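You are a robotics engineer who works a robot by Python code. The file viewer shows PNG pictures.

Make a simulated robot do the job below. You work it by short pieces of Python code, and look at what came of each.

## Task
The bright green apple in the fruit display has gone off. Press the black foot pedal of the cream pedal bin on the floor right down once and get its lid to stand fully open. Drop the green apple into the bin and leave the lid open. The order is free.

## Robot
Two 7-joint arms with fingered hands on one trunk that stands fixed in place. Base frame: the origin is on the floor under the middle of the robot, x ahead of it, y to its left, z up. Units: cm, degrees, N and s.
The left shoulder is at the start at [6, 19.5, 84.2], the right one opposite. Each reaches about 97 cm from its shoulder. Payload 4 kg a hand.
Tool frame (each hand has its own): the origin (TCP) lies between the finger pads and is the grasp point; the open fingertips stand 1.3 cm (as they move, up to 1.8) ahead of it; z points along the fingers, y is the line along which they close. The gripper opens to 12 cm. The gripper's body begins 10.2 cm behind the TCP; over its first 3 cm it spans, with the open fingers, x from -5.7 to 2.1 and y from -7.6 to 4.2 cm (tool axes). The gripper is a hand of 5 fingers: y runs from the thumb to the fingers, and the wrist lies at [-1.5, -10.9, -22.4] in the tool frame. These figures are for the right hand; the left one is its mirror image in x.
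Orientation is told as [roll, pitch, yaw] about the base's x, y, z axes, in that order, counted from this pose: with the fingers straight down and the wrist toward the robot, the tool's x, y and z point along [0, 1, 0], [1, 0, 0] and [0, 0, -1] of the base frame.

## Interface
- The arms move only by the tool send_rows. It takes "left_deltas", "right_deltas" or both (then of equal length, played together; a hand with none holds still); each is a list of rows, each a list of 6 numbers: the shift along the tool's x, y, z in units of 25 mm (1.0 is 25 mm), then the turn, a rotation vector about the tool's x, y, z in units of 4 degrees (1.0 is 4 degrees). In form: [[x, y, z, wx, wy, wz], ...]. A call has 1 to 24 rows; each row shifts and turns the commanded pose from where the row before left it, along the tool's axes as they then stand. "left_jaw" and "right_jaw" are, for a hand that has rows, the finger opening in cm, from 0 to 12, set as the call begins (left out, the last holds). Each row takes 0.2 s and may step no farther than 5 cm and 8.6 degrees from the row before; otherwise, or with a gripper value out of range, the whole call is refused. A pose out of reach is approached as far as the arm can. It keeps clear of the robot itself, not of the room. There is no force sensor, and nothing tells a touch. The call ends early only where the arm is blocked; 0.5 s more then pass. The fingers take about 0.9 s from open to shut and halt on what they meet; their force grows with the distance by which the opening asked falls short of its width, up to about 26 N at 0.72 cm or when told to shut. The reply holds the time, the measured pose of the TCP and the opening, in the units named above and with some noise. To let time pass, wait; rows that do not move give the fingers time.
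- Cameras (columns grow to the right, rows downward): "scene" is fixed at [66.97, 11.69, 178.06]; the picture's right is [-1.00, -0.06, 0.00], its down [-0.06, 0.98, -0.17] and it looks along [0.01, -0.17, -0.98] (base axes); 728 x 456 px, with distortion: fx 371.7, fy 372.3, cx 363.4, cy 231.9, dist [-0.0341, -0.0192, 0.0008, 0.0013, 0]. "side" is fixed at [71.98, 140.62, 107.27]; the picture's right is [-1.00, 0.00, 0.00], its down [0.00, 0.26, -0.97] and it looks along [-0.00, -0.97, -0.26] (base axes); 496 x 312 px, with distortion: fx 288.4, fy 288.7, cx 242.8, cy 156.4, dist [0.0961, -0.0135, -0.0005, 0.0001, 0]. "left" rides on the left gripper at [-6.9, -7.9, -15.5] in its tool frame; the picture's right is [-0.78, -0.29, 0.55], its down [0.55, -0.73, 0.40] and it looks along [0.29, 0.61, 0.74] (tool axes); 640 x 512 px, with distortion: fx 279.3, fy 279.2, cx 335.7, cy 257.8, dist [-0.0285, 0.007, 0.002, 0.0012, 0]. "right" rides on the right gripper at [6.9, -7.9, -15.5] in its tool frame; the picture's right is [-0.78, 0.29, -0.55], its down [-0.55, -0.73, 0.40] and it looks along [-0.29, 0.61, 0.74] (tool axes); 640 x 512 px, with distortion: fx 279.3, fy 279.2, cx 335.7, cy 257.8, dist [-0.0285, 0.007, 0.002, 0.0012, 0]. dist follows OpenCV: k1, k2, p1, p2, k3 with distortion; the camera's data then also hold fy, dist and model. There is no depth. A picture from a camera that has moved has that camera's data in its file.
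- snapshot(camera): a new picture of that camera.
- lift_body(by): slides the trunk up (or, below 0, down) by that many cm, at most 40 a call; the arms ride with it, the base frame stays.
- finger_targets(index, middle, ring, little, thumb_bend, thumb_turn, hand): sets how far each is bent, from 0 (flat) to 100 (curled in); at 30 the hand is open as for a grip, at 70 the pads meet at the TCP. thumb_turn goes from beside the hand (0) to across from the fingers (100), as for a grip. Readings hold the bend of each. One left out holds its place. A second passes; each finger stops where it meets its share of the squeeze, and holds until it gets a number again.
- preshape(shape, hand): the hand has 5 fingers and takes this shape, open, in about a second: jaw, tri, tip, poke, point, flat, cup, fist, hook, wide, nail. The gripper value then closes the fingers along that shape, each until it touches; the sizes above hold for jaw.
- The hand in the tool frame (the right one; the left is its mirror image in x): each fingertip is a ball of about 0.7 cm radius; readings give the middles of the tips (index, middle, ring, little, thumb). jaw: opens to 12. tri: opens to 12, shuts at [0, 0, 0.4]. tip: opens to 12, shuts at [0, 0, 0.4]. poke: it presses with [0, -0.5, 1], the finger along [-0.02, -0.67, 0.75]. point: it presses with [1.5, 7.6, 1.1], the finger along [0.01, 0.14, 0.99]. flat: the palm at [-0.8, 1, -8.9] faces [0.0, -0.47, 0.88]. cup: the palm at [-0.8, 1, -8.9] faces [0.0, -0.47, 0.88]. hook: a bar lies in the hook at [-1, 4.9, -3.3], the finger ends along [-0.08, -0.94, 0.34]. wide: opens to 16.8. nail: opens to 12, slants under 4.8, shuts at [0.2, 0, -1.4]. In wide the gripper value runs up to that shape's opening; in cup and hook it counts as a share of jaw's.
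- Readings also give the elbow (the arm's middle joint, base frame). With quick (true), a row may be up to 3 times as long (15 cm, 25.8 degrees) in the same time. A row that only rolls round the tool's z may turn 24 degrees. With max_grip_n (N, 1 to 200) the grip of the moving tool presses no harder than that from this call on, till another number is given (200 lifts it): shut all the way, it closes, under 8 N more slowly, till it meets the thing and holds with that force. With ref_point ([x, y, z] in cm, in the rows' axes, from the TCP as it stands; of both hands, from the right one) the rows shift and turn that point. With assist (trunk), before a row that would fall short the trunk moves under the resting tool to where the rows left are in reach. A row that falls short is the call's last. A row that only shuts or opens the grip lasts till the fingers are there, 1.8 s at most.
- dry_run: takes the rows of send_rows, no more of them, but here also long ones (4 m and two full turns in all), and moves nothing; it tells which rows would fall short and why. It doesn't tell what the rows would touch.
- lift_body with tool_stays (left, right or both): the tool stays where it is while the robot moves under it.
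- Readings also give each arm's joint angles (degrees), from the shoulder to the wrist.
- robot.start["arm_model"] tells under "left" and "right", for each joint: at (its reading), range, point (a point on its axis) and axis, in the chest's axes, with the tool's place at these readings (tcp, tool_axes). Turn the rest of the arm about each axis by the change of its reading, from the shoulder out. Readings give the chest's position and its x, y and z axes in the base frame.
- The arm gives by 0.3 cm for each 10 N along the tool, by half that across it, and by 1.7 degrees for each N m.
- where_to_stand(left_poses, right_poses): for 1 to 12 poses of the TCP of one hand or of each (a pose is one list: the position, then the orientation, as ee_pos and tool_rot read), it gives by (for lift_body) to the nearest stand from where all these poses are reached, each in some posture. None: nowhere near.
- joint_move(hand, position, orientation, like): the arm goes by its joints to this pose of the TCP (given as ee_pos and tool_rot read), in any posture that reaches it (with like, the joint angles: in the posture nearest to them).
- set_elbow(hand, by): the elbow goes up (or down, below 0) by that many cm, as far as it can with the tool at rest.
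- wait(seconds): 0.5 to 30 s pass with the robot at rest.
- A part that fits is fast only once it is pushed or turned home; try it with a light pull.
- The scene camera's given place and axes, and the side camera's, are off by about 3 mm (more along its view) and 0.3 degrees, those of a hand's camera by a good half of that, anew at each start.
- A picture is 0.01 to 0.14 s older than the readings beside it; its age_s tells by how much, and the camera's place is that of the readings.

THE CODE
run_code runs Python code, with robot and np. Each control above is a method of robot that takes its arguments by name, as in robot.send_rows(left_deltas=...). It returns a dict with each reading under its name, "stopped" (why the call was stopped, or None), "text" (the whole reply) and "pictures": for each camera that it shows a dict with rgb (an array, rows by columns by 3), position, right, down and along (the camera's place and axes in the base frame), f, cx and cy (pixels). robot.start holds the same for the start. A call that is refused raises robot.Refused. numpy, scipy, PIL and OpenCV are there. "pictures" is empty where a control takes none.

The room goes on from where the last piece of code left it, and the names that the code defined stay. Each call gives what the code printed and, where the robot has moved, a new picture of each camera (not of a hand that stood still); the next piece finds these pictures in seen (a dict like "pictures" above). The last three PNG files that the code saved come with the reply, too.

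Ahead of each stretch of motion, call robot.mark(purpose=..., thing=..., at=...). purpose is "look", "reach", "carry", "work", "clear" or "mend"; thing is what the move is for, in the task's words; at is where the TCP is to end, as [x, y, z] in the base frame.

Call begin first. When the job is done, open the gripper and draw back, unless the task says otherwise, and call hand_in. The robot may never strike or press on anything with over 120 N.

Request:
begin()

```text
The code runs in /workdir/runs/start0.
t: 0.0
left_ee_pos: [54.72, 28.74, 118.85]
left_tool_rot: [0.0, 0.1, 0.0]
left_opening: 11.97
left_shape: jaw
left_bend: [30.0, 30.0, 30.0, 30.0, 30.0, 97.0]
left_fingertips: [[-0.55, 6.7, 0.43], [1.14, 6.7, 0.53], [2.74, 6.86, 0.03], [4.3, 6.88, -1.82], [-0.04, -6.74, 0.2]]
left_joint angles: [-14.6, 12.2, 11.2, 48.1, -32.5, 89.7, 9.4]
left_elbow: [16.28, 27.73, 116.97]
right_ee_pos: [51.2, -23.62, 123.95]
right_tool_rot: [0.0, 0.1, 0.0]
right_opening: 11.99
right_shape: jaw
right_bend: [30.0, 30.0, 30.0, 30.0, 30.0, 97.0]
right_fingertips: [[0.66, 6.75, 0.49], [-1.02, 6.64, 0.54], [-2.8, 6.68, 0.01], [-4.32, 6.82, -1.79], [0.02, -6.65, 0.16]]
right_joint angles: [-23.2, 17.1, 18.7, 35.4, -43.3, 102.3, 13.8]
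right_elbow: [18.31, -24.47, 117.24]
trunk travel left (down, up): [-26.4, 32.6]
chest position: [0.13, -0.03, 84.18]
chest axes: [[1.0, 0.0, -0.0015], [0.0, 1.0, -0.0001], [0.0015, 0.0001, 1.0]]
at 0 s; pictures: scene, right, left, side
```

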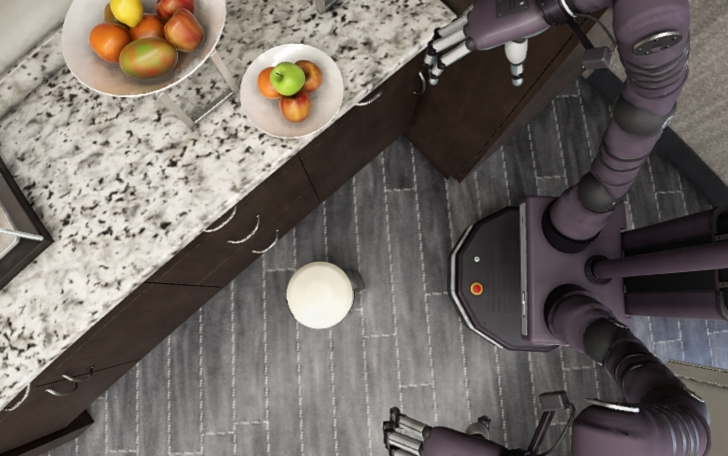

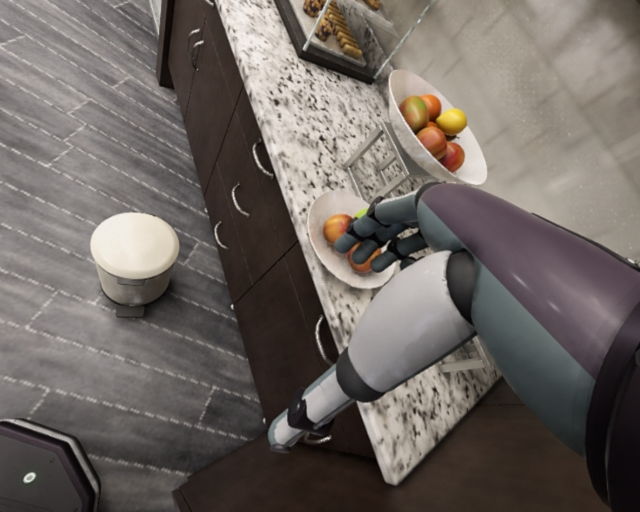

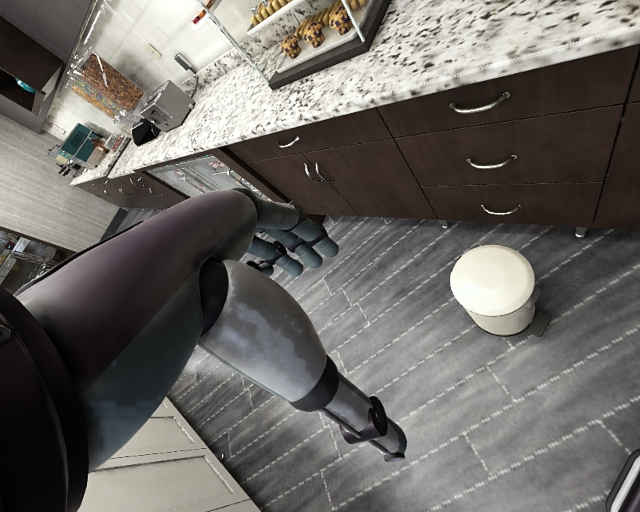

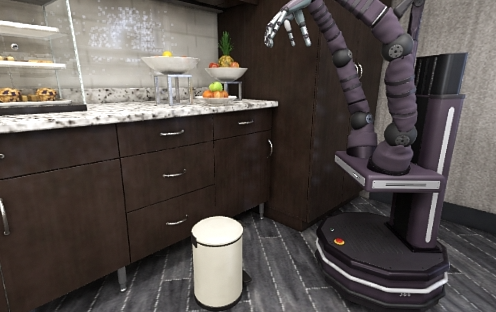

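```python
import cv2, json
from PIL import Image
print(robot.start.keys())
for k,v in robot.start['pictures'].items():
    print(k,{a:(b if a!='rgb' else b.shape) for a,b in v.items()})
print(json.dumps(robot.start['arm_model'],default=str))
P0=robot.start['pictures']
def crop(p,x0,y0,x1,y1,s,name):
    im=p['rgb'][y0:y1,x0:x1]
    im=cv2.resize(im,None,fx=s,fy=s,interpolation=cv2.INTER_CUBIC)
    Image.fromarray(im).save(name)
crop(P0['scene'],270,240,390,345,8,'a.png')
crop(P0['right'],75,195,195,335,7,'b.png')
crop(P0['left'],435,230,565,350,7,'c.png')
```

```text
dict_keys(['stopped', 'text', 't', 'left_ee_pos', 'left_tool_rot', 'left_opening', 'left_shape', 'left_bend', 'left_fingertips', 'left_joint angles', 'left_elbow', 'right_ee_pos', 'right_tool_rot', 'right_opening', 'right_shape', 'right_bend', 'right_fingertips', 'right_joint angles', 'right_elbow', 'trunk travel left (down, up)', 'chest position', 'chest axes', 'pictures', 'arm_model'])
scene {'position': array([ 66.97,  11.69, 178.06]), 'right': array([-0.9984, -0.0559,  0.    ]), 'down': array([-0.055 ,  0.9834, -0.1732]), 'along': array([ 0.0097, -0.1729, -0.9849]), 'f': 371.7, 'cx': 363.4, 'cy': 231.9, 'fy': 372.3, 'dist': array([-0.0341, -0.0192,  0.0008,  0.0013,  0.    ]), 'model': 'radial', 'age_s': 0.044, 'rgb': (456, 728, 3)}
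right {'position': array([ 43.29, -16.52, 139.42]), 'right': array([ 0.2918, -0.7838,  0.5482]), 'down': array([-0.7355, -0.5503, -0.3953]), 'along': array([ 0.6116, -0.2878, -0.737 ]), 'f': 279.3, 'cx': 335.7, 'cy': 257.8, 'fy': 279.2, 'dist': array([-0.0285,  0.007 ,  0.002 ,  0.0012,  0.    ]), 'model': 'radial', 'age_s': 0.051, 'rgb': (512, 640, 3)}
left {'position': array([ 46.83,  22.02, 134.42]), 'right': array([-0.2916, -0.7848, -0.5467]), 'down': array([-0.7353,  0.5496, -0.3968]), 'along': array([ 0.6119,  0.2863, -0.7373]), 'f': 279.3, 'cx': 335.7, 'cy': 257.8, 'fy': 279.2, 'dist': array([-0.0285,  0.007 ,  0.002 ,  0.0012,  0.    ]), 'model': 'radial', 'age_s': 0.039, 'rgb': (512, 640, 3)}
side {'position': array([ 71.98, 140.62, 107.27]), 'right': array([-1.    ,  0.0046,  0.    ]), 'down': array([ 0.0012,  0.2599, -0.9656]), 'along': array([-0.0045, -0.9656, -0.26  ]), 'f': 288.4, 'cx': 242.8, 'cy': 156.4, 'fy': 288.7, 'dist': array([ 0.0961, -0.0135, -0.0005,  0.0001,  0.    ]), 'model': 'radial', 'age_s': 0.033, 'rgb': (312, 496, 3)}
{"left": {"at": [-14.63, 12.2, 11.24, 48.14, -32.52, 89.7, 9.44], "range": [[-129.0, 129.0], [-84.0, 118.0], [-147.0, 147.0], [2.0, 147.0], [-164.0, 164.0], [-115.0, 115.0], [-172.0, 172.0]], "point": [[5.9, 13.76, -15.57], [5.87, 19.45, 0.04], [8.02, 22.46, 9.94], [16.34, 27.7, 32.87], [23.64, 27.83, 42.31], [43.48, 30.29, 57.17], [47.71, 30.29, 51.58]], "axis": [[-0.0014, 0.3428, 0.9394], [0.2531, 0.909, -0.3313], [-0.2031, -0.2849, -0.9368], [0.4325, 0.8322, -0.3468], [-0.7898, 0.1641, -0.5911], [0.1308, 0.9864, 0.0991], [-0.6034, -0.0001, 0.7974]], "slides": [false, false, false, false, false, false, false], "tcp": [54.39, 28.79, 34.82], "tool_axes": [[0.0, 1.0, 0.0001], [1.0, 0.0, 0.002], [0.002, 0.0001, -1.0]]}, "right":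 {"at": [-23.24, 17.15, 18.66, 35.42, -43.32, 102.28, 13.75], "range": [[-129.0, 129.0], [-84.0, 118.0], [-147.0, 147.0], [2.0, 147.0], [-164.0, 164.0], [-115.0, 115.0], [-172.0, 172.0]], "point": [[5.9, -13.77, -15.58], [5.87, -19.48, 0.03], [8.72, -21.78, 9.95], [18.03, -24.51, 32.93], [23.56, -24.53, 43.5], [39.91, -25.25, 62.28], [44.14, -25.25, 56.7]], "axis": [[0.0014, 0.343, -0.9393], [-0.3951, 0.8631, 0.3146], [0.2695, -0.2185, 0.9379], [-0.6554, 0.672, 0.3449], [0.6286, 0.2321, 0.7423], [-0.1895, 0.9714, -0.1432], [0.6033, 0.0001, -0.7975]], "slides": [false, false, false, false, false, false, false], "tcp": [50.82, -23.75, 39.94], "tool_axes": [[0.0001, 1.0, 0.0002], [1.0, -0.0001, 0.0019], [0.0019, 0.0002, -1.0]]}}
at 0 s; pictures: a.png, b.png, c.png
```

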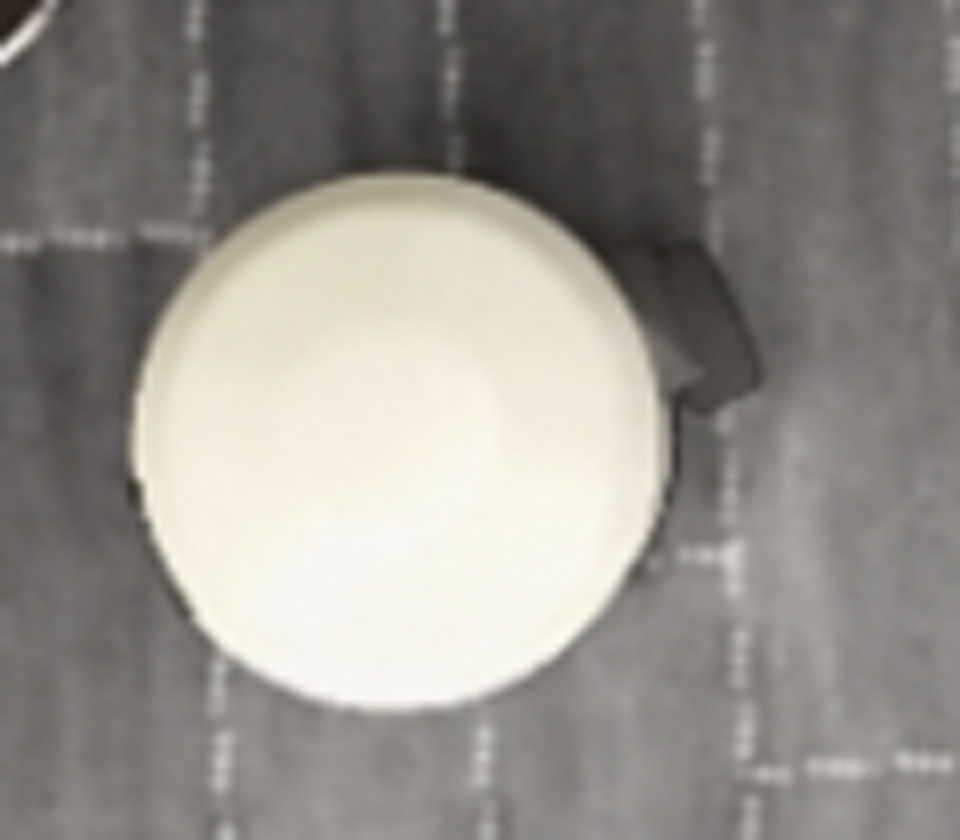

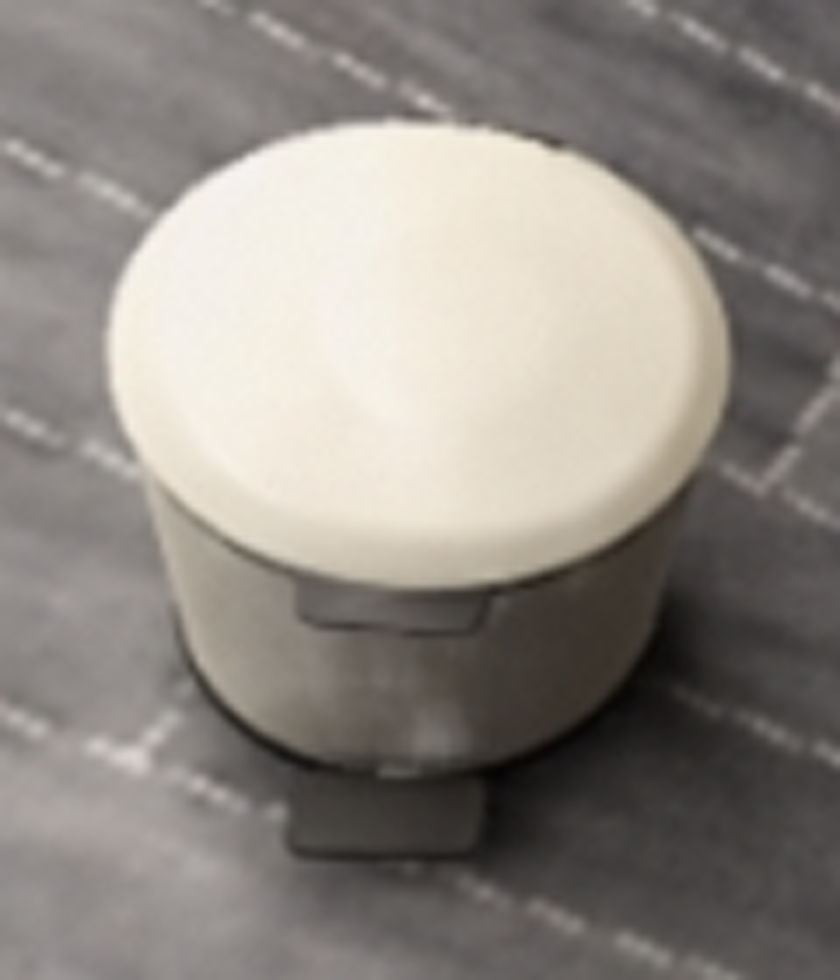

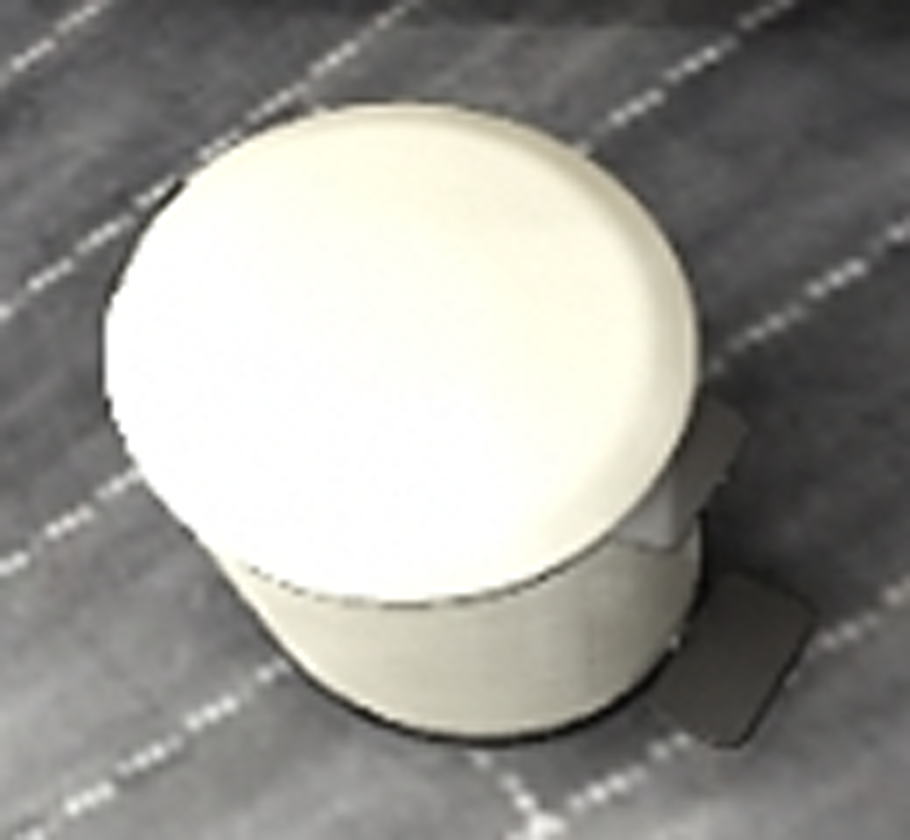

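```python
def ray(p,u,v):
    K=np.array([[p['f'],0,p['cx']],[0,p.get('fy',p['f']),p['cy']],[0,0,1]])
    xy=cv2.undistortPoints(np.array([[[u,v]]],float),K,np.array(p['dist']))[0,0]
    d=xy[0]*np.array(p['right'])+xy[1]*np.array(p['down'])+np.array(p['along'])
    return np.array(p['position'],float),d/np.linalg.norm(d)
def proj(p,X):
    X=np.atleast_2d(np.array(X,float))
    R=np.array([p['right'],p['down'],p['along']])
    c=(X-p['position'])@R.T
    K=np.array([[p['f'],0,p['cx']],[0,p.get('fy',p['f']),p['cy']],[0,0,1]])
    return cv2.projectPoints(c,np.zeros(3),np.zeros(3),K,np.array(p['dist']))[0][:,0]
def tri(obs):
    A=np.zeros((3,3));b=np.zeros(3)
    rs=[ray(*o) for o in obs]
    for o,d in rs:
        M=np.eye(3)-np.outer(d,d);A+=M;b+=M@o
    X=np.linalg.solve(A,b)
    return X.round(2),[round(float(np.linalg.norm(np.cross(X-o,d))),2) for o,d in rs]
def onz(p,u,v,z):
    o,d=ray(p,u,v);return (o+d*(z-o[2])/d[2]).round(2)
def uc(x0,y0,s,u,v): return (x0+(u+.5)/s-.5,y0+(v+.5)/s-.5)
S,R_,L_,D=P0['scene'],P0['right'],P0['left'],P0['side']
a=lambda u,v:(S,*uc(270,240,8,u,v)); b=lambda u,v:(R_,*uc(75,195,7,u,v)); c=lambda u,v:(L_,*uc(435,230,7,u,v))
print('pedal front-left(+y)',tri([a(712,415),b(288,856),c(735,750)]))
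print('pedal front-right',tri([a(700,243),b(480,856),c(820,610)]))
print('pedal?',tri([a(765,385),b(288,856),c(735,750)]))
print('tab L',tri([b(303,628),c(672,547)]), 'tab R',tri([b(478,632),c(748,428)]))
print('lid c',tri([a(402,441),b(420,350),c(400,350)]))
crop(D,175,200,265,312,8,'a.png')
crop(S,225,30,355,150,7,'b.png')
crop(D,180,55,260,115,11,'c.png')
```

```text
pedal front-left(+y) (array([68.24,  8.26, -2.34]), [1.45, 0.4, 1.5])
pedal front-right (array([70.85, -0.39,  4.21]), [0.38, 0.53, 0.49])
pedal? (array([66.55,  7.51,  3.91]), [0.3, 0.39, 0.38])
tab L (array([69.97,  7.95, 34.54]), [0.18, 0.18]) tab R (array([73.22,  2.35, 34.25]), [0.49, 0.49])
lid c (array([82.99, 11.89, 36.61]), [0.47, 0.37, 0.58])
at 0 s; pictures: a.png, b.png, c.png
```

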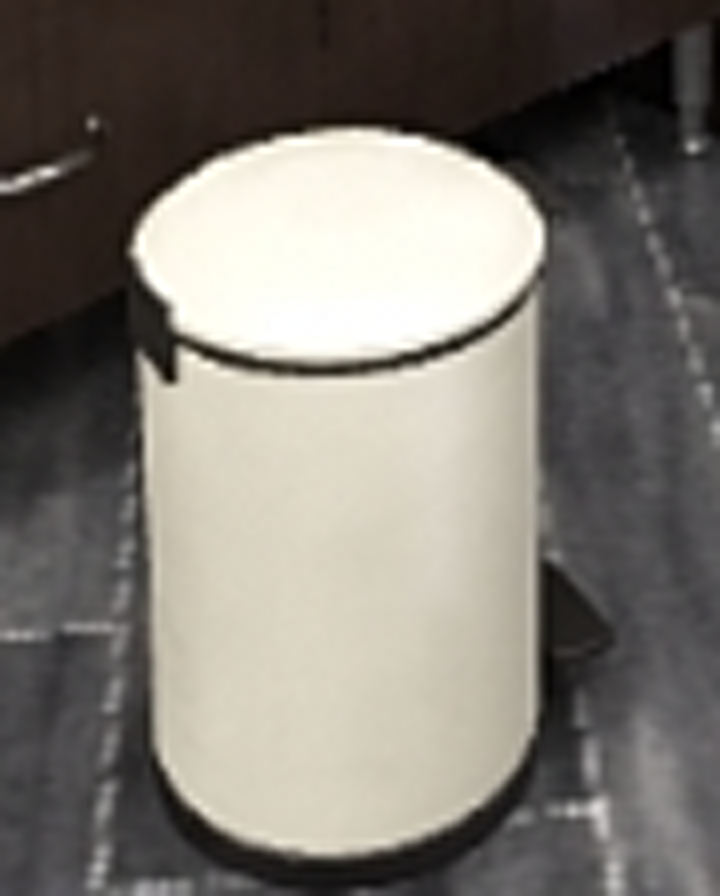

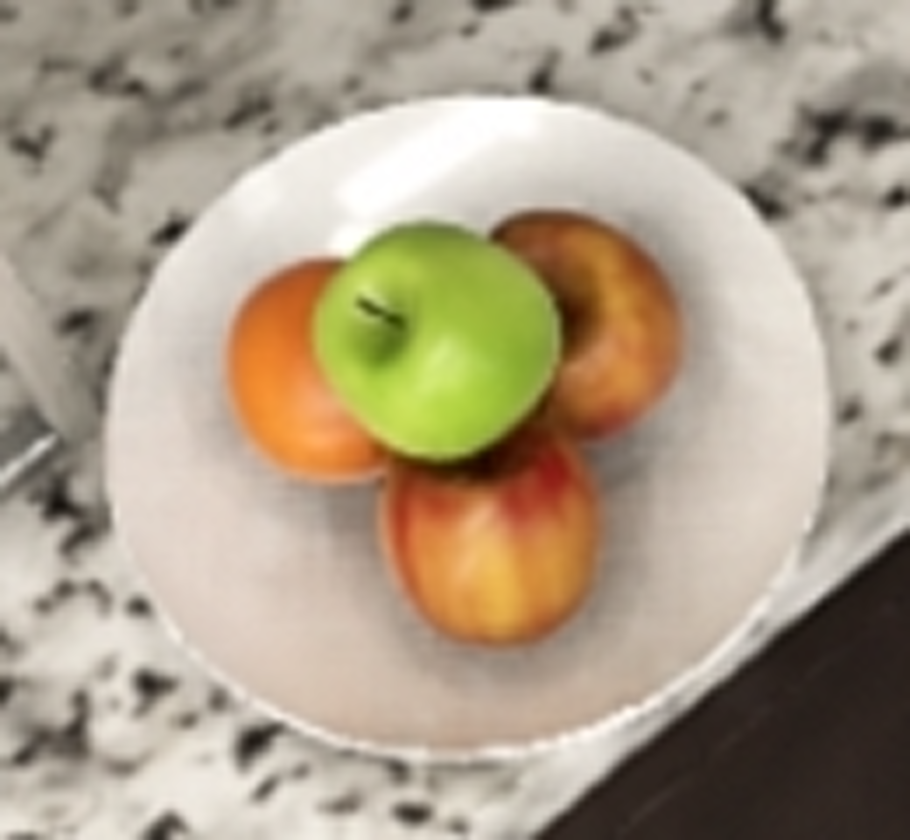

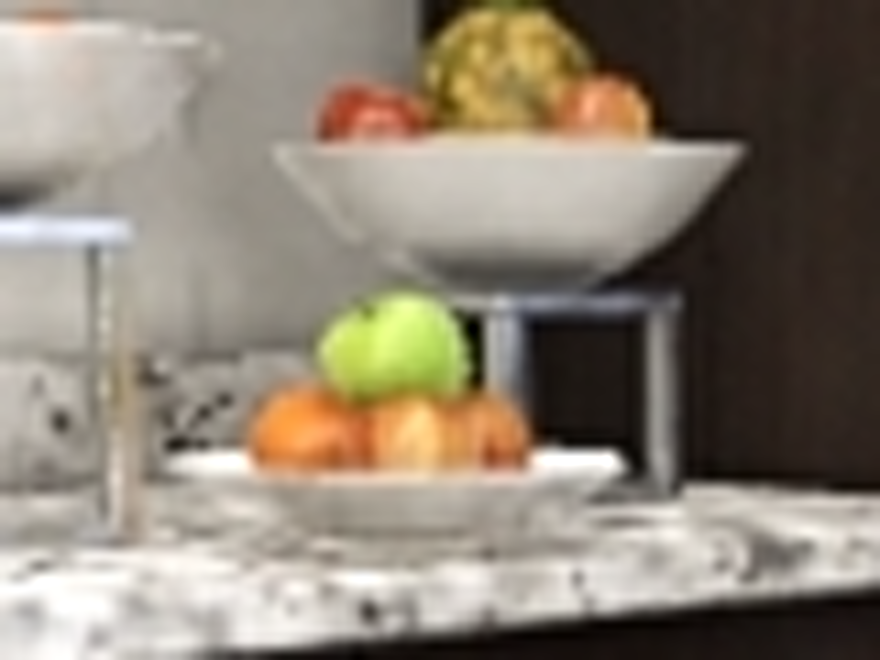

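```python
b2=lambda u,v:(S,*uc(225,30,7,u,v)); c2=lambda u,v:(D,*uc(180,55,11,u,v)); d2=lambda u,v:(D,*uc(175,200,8,u,v))
AP,e=tri([b2(437,341),c2(395,355)]);print('apple',AP,e)
dist=np.linalg.norm(AP-S['position']);
for (u1,v1,u2,v2) in [(314,341,560,341),(437,221,437,461)]:
    r1=ray(*b2(u1,v1))[1];r2=ray(*b2(u2,v2))[1];print('diam',dist*np.linalg.norm(r1-r2))
print('orange',tri([b2(330,370),c2(310,440)]),'red1',tri([b2(490,535),c2(420,450)]),'red2',tri([b2(580,325),c2(480,445)]))
print('plate',tri([b2(468,428),c2(398,462)]))
print('pedal',tri([a(765,385),b(288,856),c(735,750),d2(617,637)]),tri([a(700,243),b(480,856),c(820,610),d2(553,560)]))
# lid rim fit
from scipy.optimize import least_squares
pts=[a(132,440),a(402,170),a(670,440),a(402,714),a(210,250),a(592,245),a(600,625),a(220,640),
b(105,350),b(733,355),b(420,590),b(420,120),b(200,522),b(640,530),b(200,190),b(650,195),
c(105,350),c(698,360),c(400,605),c(400,102),c(620,530),c(620,178),d2(547,240),d2(340,365),d2(480,325),d2(230,350)]
def res(x):
    out=[]
    for p in pts:
        X=onz_(p,x[2]);out.append(np.hypot(*(X[:2]-x[:2]))-x[3])
    return out
def onz_(p,z):
    o,d=ray(*p);return o+d*(z-o[2])/d[2]
r=least_squares(res,[83,12,35,12]);print(r.x,np.round(r.fun,1))
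print('base',[onz(*d2(u,v),0) for u,v in [(345,885),(160,790),(535,770)]],[onz(*c(u,v),0) for u,v in [(490,750),(690,600),(300,690)]])
crop(R_,290,60,520,400,3,'a.png')
crop(S,0,0,460,230,2,'b.png')
```

```text
apple [ 87.11 -35.73 102.29] [0.21, 0.21]
diam 7.813521250525226
diam 7.260956619984911
orange (array([ 91.94, -37.32,  97.74]), [0.28, 0.28]) red1 (array([ 85.7 , -31.53,  97.61]), [0.07, 0.07]) red2 (array([ 83.2 , -39.58,  97.46]), [0.11, 0.11])
plate (array([ 87.16, -35.97,  96.7 ]), [0.18, 0.18])
pedal (array([66.57,  7.51,  4.03]), [0.3, 0.35, 0.41, 0.08]) (array([70.86, -0.39,  4.04]), [0.39, 0.55, 0.46, 0.04])
[84.01968725 11.8704764  35.0049873  12.74575348] [-0.3  0.3  0.4 -0.3  0.1  0.6  0.2 -0.7 -0.2  0.1 -0.7  0.5 -0.5 -0.3
 -0.   0.7 -0.  -0.2  0.3 -0.4  0.3 -0.2 -0.   0.4 -0.1 -0.1]
base [array([83.4 , 23.64, -0.  ]), array([95.62, 15.93, -0.  ]), array([72.09, 14.57,  0.  ])] [array([72.41, 17.95,  0.  ]), array([74.76,  4.2 ,  0.  ]), array([80.2 , 25.01, -0.  ])]
at 0 s; pictures: a.png, b.png
```

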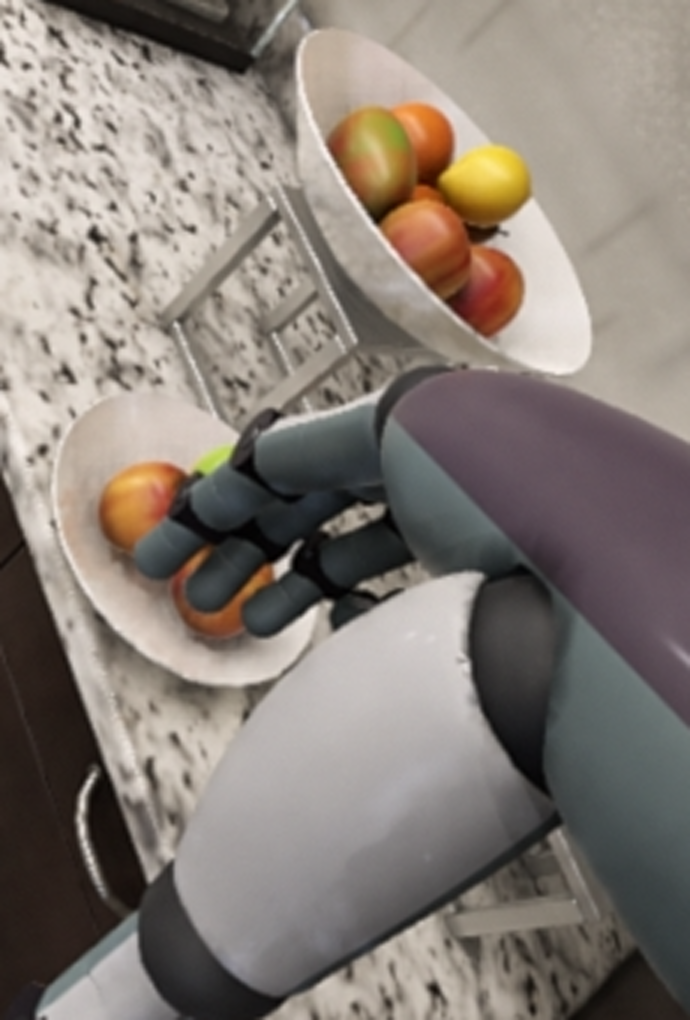

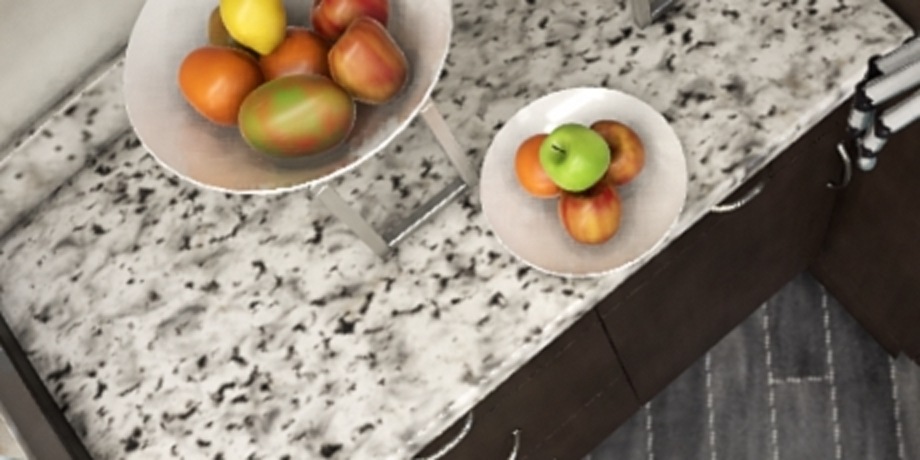

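```python
b3=lambda u,v:(S,*uc(0,0,2,u,v)); r3=lambda u,v:(R_,*uc(290,60,3,u,v))
pts=[b3(125,70),b3(160,160),b3(260,192),b3(370,160),b3(430,95),b3(452,20),r3(297,60),r3(320,30),r3(305,160),r3(380,280),r3(480,355),r3(570,375),r3(590,330),r3(530,190),r3(420,75)]
r=least_squares(res,[112,-35,114,15]);print('bowl',r.x,np.round(r.fun,1))
print('stand foot',tri([b3(388,256),r3(165,322)]), tri([b3(472,185),r3(215,415)]))
for u,v in [(0,405),(150,275),(300,150),(455,20)]: print('edge',onz(S,u,v,92))
print('2nd stand',onz(*b3(645,25),92))
print('tall cab',onz(S,460,182,0),onz(S,405,137,0),onz(S,565,85,0))
print('base front',onz(S,449,275,18))
from scipy.spatial.transform import Rotation as Rot
R0=np.array([[0,1,0],[1,0,0],[0,0,-1]],float).T
def RM(rpy): return Rot.from_euler('xyz',rpy,degrees=True).as_matrix()@R0
print(RM([0,-25,0]))
for pitch in [0,-10,-15,-20,-25,-30]:
  for yaw in [0,-10]:
    print(pitch,yaw,robot.where_to_stand(right_poses=[[87.1,-35.7,102.5,0,pitch,yaw],[84,-35.4,112,0,pitch,yaw]])['text'])
```

```text
bowl [112.31612326 -37.84027173 117.45283441  17.17311829] [-0.5 -0.8 -1.  -0.7 -0.9 -0.8 -0.5 -0.1  1.8  2.6  0.1 -1.3 -0.5  1.8
  0.6]
stand foot (array([111.37, -27.08,  92.8 ]), [0.05, 0.05]) (array([100.15, -34.23,  96.84]), [0.58, 0.58])
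edge [151.55  42.77  92.  ]
edge [117.15   9.56  92.  ]
edge [ 84.5 -22.9  92. ]
edge [ 46.72 -61.91  92.  ]
2nd stand [ 82.17 -62.25  92.  ]
tall cab [ 21.98 -47.5    0.  ] [ 50.27 -69.83   0.  ] [ -34.15 -105.02    0.  ]
base front [30.84  0.25 18.  ]
[[ 0.          0.90630779  0.42261826]
 [ 1.          0.          0.        ]
 [ 0.          0.42261826 -0.90630779]]
0 0 by: None
0 -10 by: None
-10 0 by: None
-10 -10 by: None
-15 0 by: 30.0
-15 -10 by: 30.0
-20 0 by: 30.0
-20 -10 by: 30.0
-25 0 by: 30.0
-25 -10 by: 30.0
-30 0 by: 30.0
-30 -10 by: 30.0
at 0 s; pictures: scene, side
```

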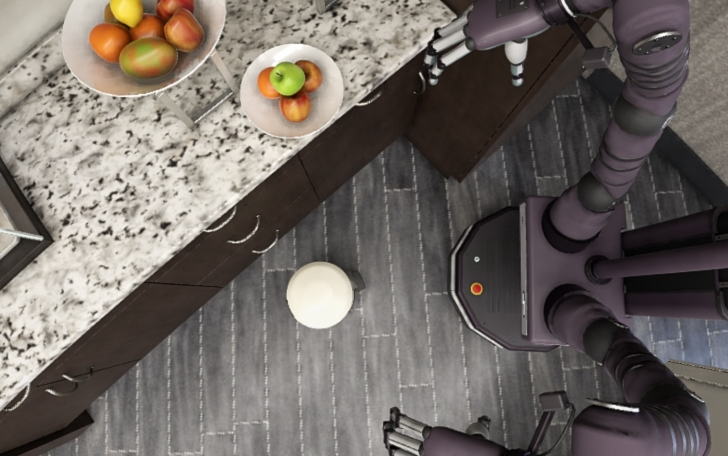

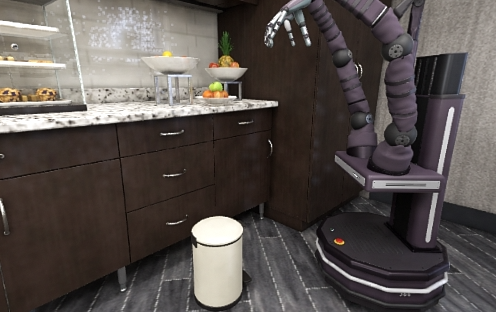

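```python
crop(D,130,35,260,115,7,'a.png')
for u,v in [(141,57),(199,58)]:
    o,d=ray(D,u,v);print(o+d*(-36-o[1])/d[1])
AM=robot.start['arm_model']
def fk(hand,q,chest=np.array([0.13,0,84.18])):
    m=AM[hand];T=np.eye(4);pts=[]
    for i in range(7):
        p=np.array(m['point'][i]);ax=np.array(m['axis'][i])
        pts.append(T[:3,:3]@p+T[:3,3]+chest)
        Ri=Rot.from_rotvec(ax/np.linalg.norm(ax)*np.radians(q[i]-m['at'][i])).as_matrix()
        Ti=np.eye(4);Ti[:3,:3]=Ri;Ti[:3,3]=p-Ri@p
        T=T@Ti
    return T[:3,:3]@np.array(m['tcp'])+T[:3,3]+chest, T[:3,:3]@np.array(m['tool_axes']).T, np.array(pts)
print(fk('right',AM['right']['at']))
for pitch in [-25,-30,-35,-40,-45,-50]:
    print(pitch,robot.where_to_stand(right_poses=[[87.1,-35.7,102.5,0,pitch,-10]])['text'])
for pitch in [-10,-20,-30,-40]:
  for yaw in [0,25]:
    print('pedal',pitch,yaw,robot.where_to_stand(left_poses=[[70.3,4.4,1.5,0,pitch,yaw]])['text'])
```

```text
[129.00446181 -36.         118.19174689]
[ 96.28776641 -36.         118.13091063]
(array([ 50.95, -23.75, 124.12]), array([[ 1.0e-04,  1.0e+00,  1.9e-03],
       [ 1.0e+00, -1.0e-04,  2.0e-04],
       [ 2.0e-04,  1.9e-03, -1.0e+00]]), array([[  6.03, -13.77,  68.6 ],
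       [  6.  , -19.48,  84.21],
       [  8.85, -21.78,  94.13],
       [ 18.16, -24.51, 117.11],
       [ 23.69, -24.53, 127.68],
       [ 40.04, -25.25, 146.46],
       [ 44.27, -25.25, 140.88]]))
-25 by: 30.0
-30 by: 30.0
-35 by: 30.0
-40 by: 20.0
-45 by: 20.0
-50 by: 20.0
pedal -10 0 by: -20.0
pedal -10 25 by: None
pedal -20 0 by: -20.0
pedal -20 25 by: None
pedal -30 0 by: -20.0
pedal -30 25 by: None
pedal -40 0 by: None
pedal -40 25 by: None
at 0 s; pictures: scene, side, a.png
```

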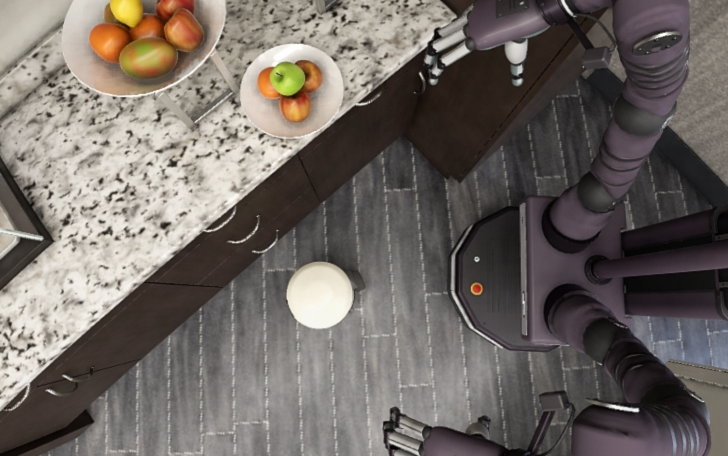

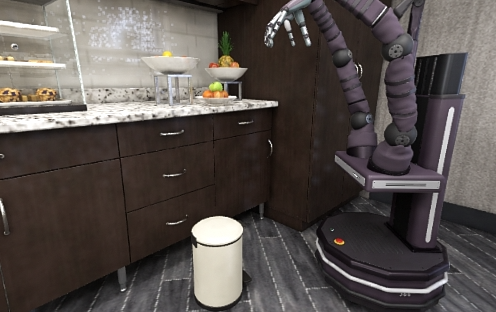

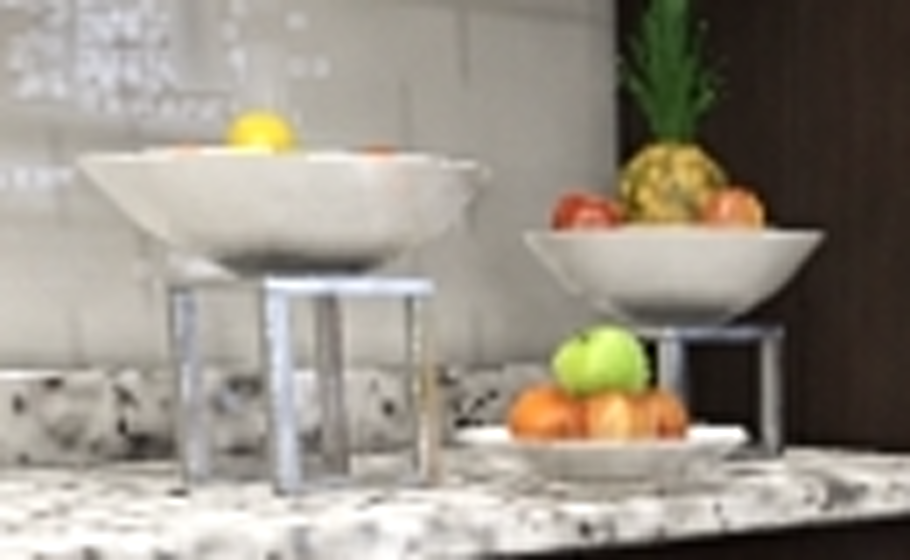

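```python
from scipy.spatial.transform import Slerp
def rows_between(p,R,p2,R2,n):
    rows=[];sl=Slerp([0,1],Rot.from_matrix([R,R2]));pc,Rc=np.array(p,float),R
    for i in range(1,n+1):
        pn=np.array(p)+(np.array(p2)-np.array(p))*i/n;Rn=sl(i/n).as_matrix()
        rows.append(list(Rc.T@(pn-pc)/2.5)+list(np.degrees(Rot.from_matrix(Rc.T@Rn).as_rotvec())/4))
        pc,Rc=pn,Rn
    return [[float(x) for x in r] for r in rows]
def ik(hand,p,R,q0,chest,w=0.02):
    lo,hi=np.array(AM[hand]['range']).T
    def f(q):
        pp,RR,_=fk(hand,q,chest)
        return np.r_[pp-p,np.degrees(Rot.from_matrix(RR.T@R).as_rotvec())*.5,w*(q-q0)*.1]
    r=least_squares(f,np.clip(q0,lo+1,hi-1),bounds=(lo,hi))
    return r.x,np.linalg.norm(r.fun[:6])
pr=np.array(robot.start['right_ee_pos']);Rr=RM(robot.start['right_tool_rot'])
for pitch in [-20,-25,-30,-35]:
    Rg=RM([0,pitch,-10]);g=np.array([87.1,-35.7,102.5]);pre=g-Rg[:,2]*11
    rows=rows_between(pr,Rr,pre,Rg,8)+rows_between(pre,Rg,g,Rg,4)
    print(pitch,robot.dry_run(right_deltas=rows)['text'])
    for h in [0,10,20]:
        q,e=ik('right',g,Rg,np.array(AM['right']['at']),np.array([.13,0,84.18+h]));q2,e2=ik('right',pre,Rg,q,np.array([.13,0,84.18+h]));print('  ',h,q.round(0),round(e,2),q2.round(0),round(e2,2))
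```

```text
-20 right hand would fall short: row 5, 6, 7, 8 (row 5: the arm is stretched; short by 2.4 cm and 1.0 degrees; the last pose is in reach with the trunk moved by 5.0 cm; with assist the robot looks for a place from which the rows are in reach)
right fingertips at the last pose, as now bent (base frame): [[93.5, -36.3, 104.5], [93.2, -38.0, 104.5], [92.8, -39.7, 105.0], [92.0, -41.1, 106.7], [80.9, -34.7, 100.2]]
   0 [  8.  56.  63.  22. -89.  58.  16.] 1.36 [  5.  49.  64.  22. -90.  64.  15.] 3.21
   10 [  3.  45.   7.  47. -44.  34.  23.] 0.0 [ -0.  41.  12.  38. -43.  48.  17.] 0.0
   20 [ -3.  46. -12.  62. -38.  16.  29.] 0.0 [ -5.  36.  -8.  63. -37.  26.  25.] 0.0
-25 right hand would fall short: row 8 (row 8: the arm is stretched; short by 4.3 cm and 3.0 degrees; another posture of the arm reaches the last pose; with assist the robot looks for a place from which the rows are in reach)
right fingertips at the last pose, as now bent (base frame): [[93.3, -36.3, 105.0], [93.0, -38.0, 105.0], [92.6, -39.6, 105.5], [91.6, -41.0, 107.2], [81.1, -34.8, 99.6]]
   0 [  1.  52.  21.  21. -51.  48.  13.] 0.0 [  5.  48.  63.  22. -89.  62.  15.] 0.89
   10 [ -2.  41.  -5.  58. -44.  22.  30.] 0.0 [ -4.  32.  -1.  57. -42.  33.  25.] 0.0
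   20 [-11.  47. -27.  66. -22.   6.  23.] 0.0 [-18.  35. -29.  72. -24.  14.  21.] 0.0
-30 every row is in reach
right fingertips at the last pose, as now bent (base frame): [[93.1, -36.3, 105.6], [92.8, -38.0, 105.6], [92.3, -39.6, 106.1], [91.2, -40.9, 107.7], [81.4, -34.8, 99.1]]
   0 [ -0.  40.   5.  46. -46.  31.  24.] 0.0 [ -4.  33.   8.  43. -44.  42.  20.] 0.0
   10 [-12.  41. -24.  63. -31.  10.  28.] 0.0 [-18.  29. -24.  68. -32.  19.  25.] 0.0
   20 [-16.  48. -34.  69.  -9.  -1.  14.] 0.0 [-27.  36. -41.  78. -10.   4.  13.] 0.0
-35 every row is in reach
right fingertips at the last pose, as now bent (base frame): [[92.8, -36.2, 106.1], [92.5, -37.9, 106.1], [92.0, -39.5, 106.6], [90.8, -40.8, 108.1], [81.7, -34.9, 98.6]]
   0 [ -7.  37. -11.  56. -44.  18.  32.] 0.0 [-11.  26.  -8.  60. -43.  27.  28.] 0.0
   10 [-19.  42. -36.  67. -15.   2.  18.] 0.0 [-32.  31. -44.  75. -16.   8.  17.] 0.0
   20 [-17.  48. -35.  72.   1.  -8.   5.] 0.0 [-31.  35. -46.  83.   2.  -4.   2.] 0.0
at 0 s; pictures: scene, side
```

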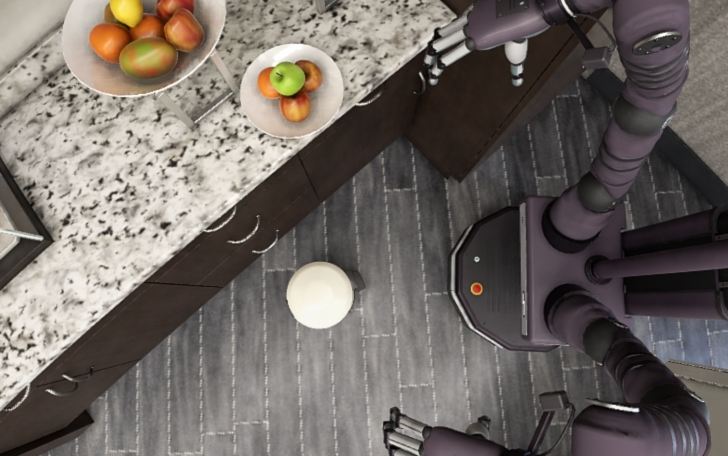

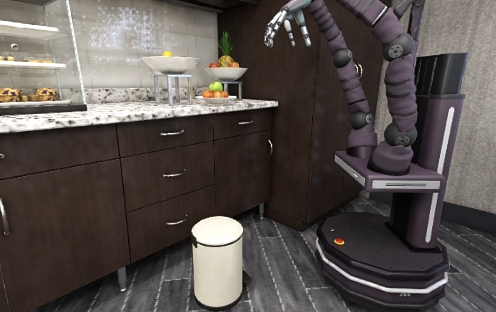

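```python
CMD={'left':(np.array(robot.start['left_ee_pos']),RM([0,0,0])),'right':(np.array(robot.start['right_ee_pos']),RM([0,0,0]))}
LAST=robot.start
def meas(h,r=None):
    r=r or LAST
    return np.array(r[h+'_ee_pos']),RM(r[h+'_tool_rot'])
def path(start,wps,n,ease=True,smooth=0.12):
    P=[start[0]]+[np.array(w[0],float) for w in wps];Rs=[start[1]]+[w[1] for w in wps]
    L=[0]
    for i in range(1,len(P)):
        L.append(L[-1]+max(np.linalg.norm(P[i]-P[i-1]),np.degrees(Rot.from_matrix(Rs[i-1].T@Rs[i]).magnitude())*0.58,1e-6))
    L=np.array(L)/L[-1];sl=Slerp(L,Rot.from_matrix(Rs));P=np.array(P)
    v=np.ones(n)
    if ease and n>=5: v[0]=.5;v[1]=.85;v[-1]=.4;v[-2]=.75
    s=np.clip(np.cumsum(v)/v.sum(),0,1)
    pos=lambda t:np.array([np.interp(t,L,P[:,k]) for k in range(3)])
    out=[]
    for t in s:
        w=min(smooth,t,1-t)
        out.append((np.mean([pos(x) for x in np.linspace(t-w,t+w,9)],0),sl(t).as_matrix()))
    return out
def torows(start,poses):
    pc,Rc=start;rows=[]
    for pn,Rn in poses:
        rows.append([float(x) for x in list(Rc.T@(pn-pc)/2.5)+list(np.degrees(Rot.from_matrix(Rc.T@Rn).as_rotvec())/4)]);pc,Rc=pn,Rn
    return rows
def show(r):
    for k in ['stopped','t','left_ee_pos','left_tool_rot','left_opening','left_bend','left_joint angles','left_elbow','right_ee_pos','right_tool_rot','right_opening','right_bend','right_joint angles','right_elbow','chest position']:
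        if k in r: print(k,r[k])
def go(n,left=None,right=None,dry=False,smooth=0.12,ease=True,**kw):
    global LAST
    args={};ends={}
    for h,w in (('left',left),('right',right)):
        if w is not None:
            ps=path(CMD[h],w,n,ease,smooth);args[h+'_deltas']=torows(CMD[h],ps);ends[h]=ps[-1]
            a_=np.array(args[h+'_deltas']);print(h,'max step',(np.linalg.norm(a_[:,:3],axis=1).max()*2.5).round(2),(np.linalg.norm(a_[:,3:],axis=1).max()*4).round(2))
    if dry:
        print(robot.dry_run(**args)['text']);return
    r=robot.send_rows(**args,**kw);LAST=r
    for h in ends: CMD[h]=ends[h] if not r['stopped'] else meas(h)
    show(r);return r
Rg=RM([0,-30,-12]);g=np.array([87.1,-35.6,102.3]);pre=g-Rg[:,2]*9
robot.mark(purpose='reach',thing='green apple',at=pre.tolist())
r=go(11,right=[(pre,Rg)])
```

```text
right max step 3.8 3.4
stopped None
t 3.5
left_ee_pos [54.75, 28.74, 118.88]
left_tool_rot [0.0, 0.1, 0.0]
left_opening 11.97
left_bend [30.0, 30.0, 30.0, 30.0, 30.0, 97.0]
left_joint angles [-14.7, 12.3, 11.3, 47.9, -32.6, 89.9, 9.4]
left_elbow [16.28, 27.73, 116.97]
right_ee_pos [82.55, -34.7, 110.09]
right_tool_rot [-0.1, -29.9, -12.1]
right_opening 12.0
right_bend [30.0, 30.0, 30.0, 30.0, 30.0, 97.0]
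right_joint angles [-5.1, 32.5, 3.7, 48.0, -47.2, 38.0, 26.5]
right_elbow [27.86, -26.85, 110.96]
chest position [0.18, -0.04, 84.18]
at 4 s; pictures: scene, right, side
```

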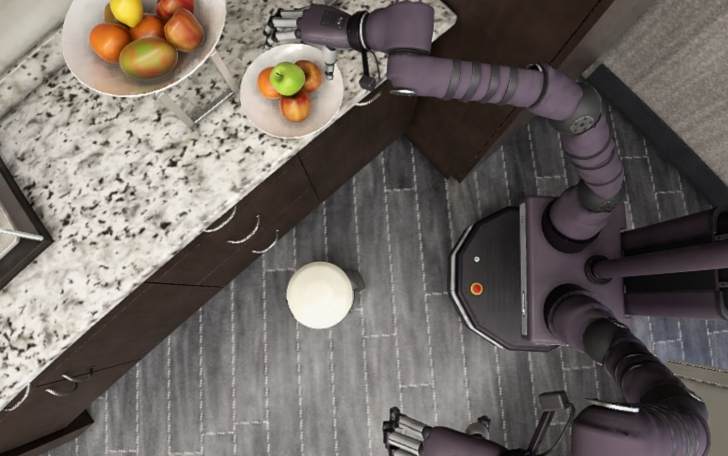

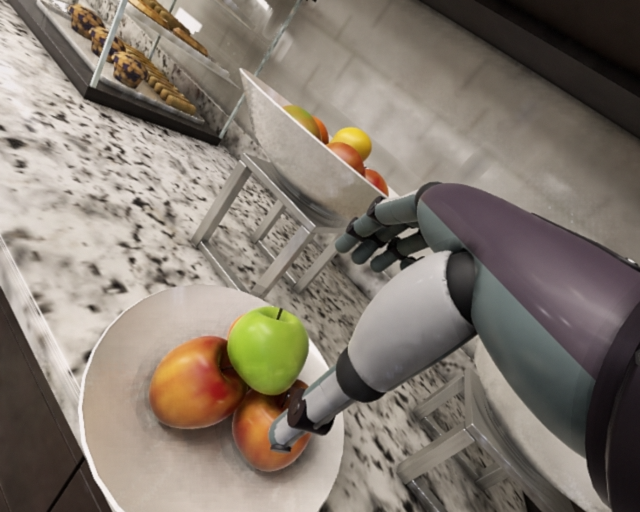

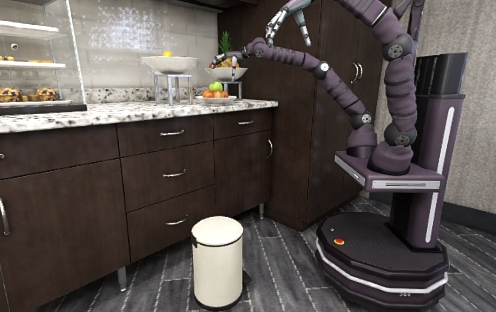

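```python
P1=dict(seen)
def greenmask(p,box):
    hsv=cv2.cvtColor(p['rgb'],cv2.COLOR_RGB2HSV)
    m=((hsv[...,0]>30)&(hsv[...,0]<60)&(hsv[...,1]>90)&(hsv[...,2]>40)).astype(np.uint8)
    mm=np.zeros_like(m);x0,y0,x1,y1=box;mm[y0:y1,x0:x1]=m[y0:y1,x0:x1]
    cs,_=cv2.findContours(mm,cv2.RETR_EXTERNAL,cv2.CHAIN_APPROX_NONE)
    return max(cs,key=cv2.contourArea)[:,0]
def cone(p,c):
    d=np.array([ray(p,*x)[1] for x in c]);ax=np.linalg.lstsq(d,np.ones(len(d)),rcond=None)[0];n=np.linalg.norm(ax)
    return np.array(p['position']),ax/n,np.arccos(1/n)
cs=[cone(P1['right'],greenmask(P1['right'],(215,295,320,405))),cone(P1['scene'],greenmask(P1['scene'],(260,55,315,105)))]
def tri2(rs):
    A=np.zeros((3,3));b=np.zeros(3)
    for o,d,*_ in rs:
        M=np.eye(3)-np.outer(d,d);A+=M;b+=M@o
    X=np.linalg.solve(A,b);return X,[np.linalg.norm(np.cross(X-o,d)) for o,d,*_ in rs]
X,e=tri2(cs);print(X,e,[np.linalg.norm(X-o)*np.sin(a_) for o,d,a_ in cs])
X2,e=tri2(cs+[ray(*c2(395,355))]);print(X2,e)
print('red1',tri([(P1['right'],198,383),b2(490,535),c2(420,450)]),'red2',tri([(P1['right'],274,429),b2(580,325),c2(480,445)]))
im=P1['right']['rgb'].copy()
th=[g+Rg@np.array([0,y,z]) for y,z in [(-6.7,.1),(-5.5,.5),(-4.4,.7)]]
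for q in proj(P1['right'],th): cv2.circle(im,tuple(int(v) for v in q),2,(0,0,255),-1)
for q in proj(P1['right'],[X]): cv2.circle(im,tuple(int(v) for v in q),2,(255,0,0),-1)
crop({'rgb':im},130,280,360,490,4,'a.png')
```

```text
[ 86.76580726 -35.50391349 102.40386812] [np.float64(0.16919525420981507), np.float64(0.16919525420979672)] [np.float64(3.411940425542947), np.float64(3.434063656552871)]
[ 87.03636561 -35.62911735 102.23393852] [np.float64(0.20231945171779095), np.float64(0.26451805892375724), np.float64(0.2873217372468018)]
red1 (array([ 85.57, -31.58,  97.44]), [0.35, 0.09, 0.26]) red2 (array([ 83.06, -39.31,  97.36]), [0.45, 0.38, 0.1])
at 4 s; pictures: a.png
```

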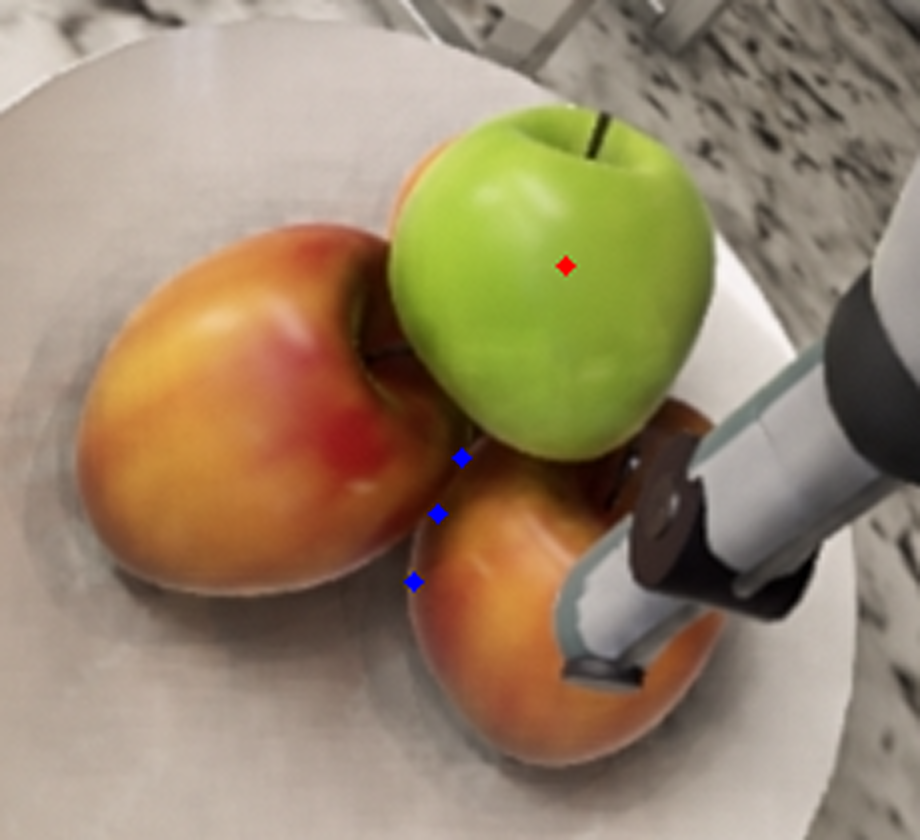

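```python
Rg=RM([0,-27,-6]);g=np.array([87.1,-35.45,102.2])
robot.mark(purpose='reach',thing='green apple',at=g.tolist())
ps=path(CMD['right'],[(g,Rg)],6)
dr=robot.dry_run(right_deltas=torows(CMD['right'],ps));print(dr['text'])
if 'every row is in reach' in dr['text']:
    r=go(6,right=[(g,Rg)])
    pic=r['pictures']
    if not r['stopped'] and np.linalg.norm(np.array(r['right_ee_pos'])-g)<0.5:
        r=robot.send_rows(right_deltas=[[0]*6],right_jaw=0,max_grip_n=14);LAST=r;show(r);print(r['right_fingertips'])
```

```text
every row is in reach
right fingertips at the last pose, as now bent (base frame): [[93.2, -35.6, 104.9], [93.0, -37.3, 104.9], [92.7, -39.0, 105.4], [91.8, -40.4, 107.0], [81.1, -34.9, 99.1]]
right max step 2.02 1.49
stopped None
t 5.3
left_ee_pos [54.75, 28.73, 118.89]
left_tool_rot [0.0, 0.1, 0.0]
left_opening 11.97
left_bend [30.0, 30.0, 30.0, 30.0, 30.0, 97.0]
left_joint angles [-14.7, 12.2, 11.3, 48.0, -32.6, 89.9, 9.4]
left_elbow [16.28, 27.73, 116.97]
right_ee_pos [87.02, -35.52, 102.34]
right_tool_rot [0.0, -26.9, -6.1]
right_opening 12.0
right_bend [30.0, 30.0, 30.0, 30.0, 30.0, 97.0]
right_joint angles [2.6, 44.5, 14.4, 34.7, -41.3, 39.5, 11.5]
right_elbow [33.16, -27.44, 105.26]
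chest position [0.17, 0.08, 84.3]
stopped None
t 7.8
left_ee_pos [54.75, 28.73, 118.88]
left_tool_rot [0.0, 0.1, 0.0]
left_opening 11.97
left_bend [30.0, 30.0, 30.0, 30.0, 30.0, 97.0]
left_joint angles [-14.7, 12.2, 11.3, 48.0, -32.5, 89.9, 9.4]
left_elbow [16.28, 27.73, 116.97]
right_ee_pos [87.02, -35.52, 102.36]
right_tool_rot [0.0, -26.9, -6.1]
right_opening 7.03
right_bend [48.0, 50.0, 52.0, 52.0, 45.0, 99.0]
right_joint angles [2.6, 44.5, 14.5, 34.7, -41.3, 39.5, 11.4]
right_elbow [33.16, -27.44, 105.26]
chest position [0.17, 0.08, 84.3]
[[0.61, 4.15, 0.5], [-1.08, 3.64, 0.43], [-2.69, 3.42, -0.02], [-4.34, 3.72, -1.49], [-0.02, -4.6, 0.4]]
at 8 s; pictures: scene, right, side
```

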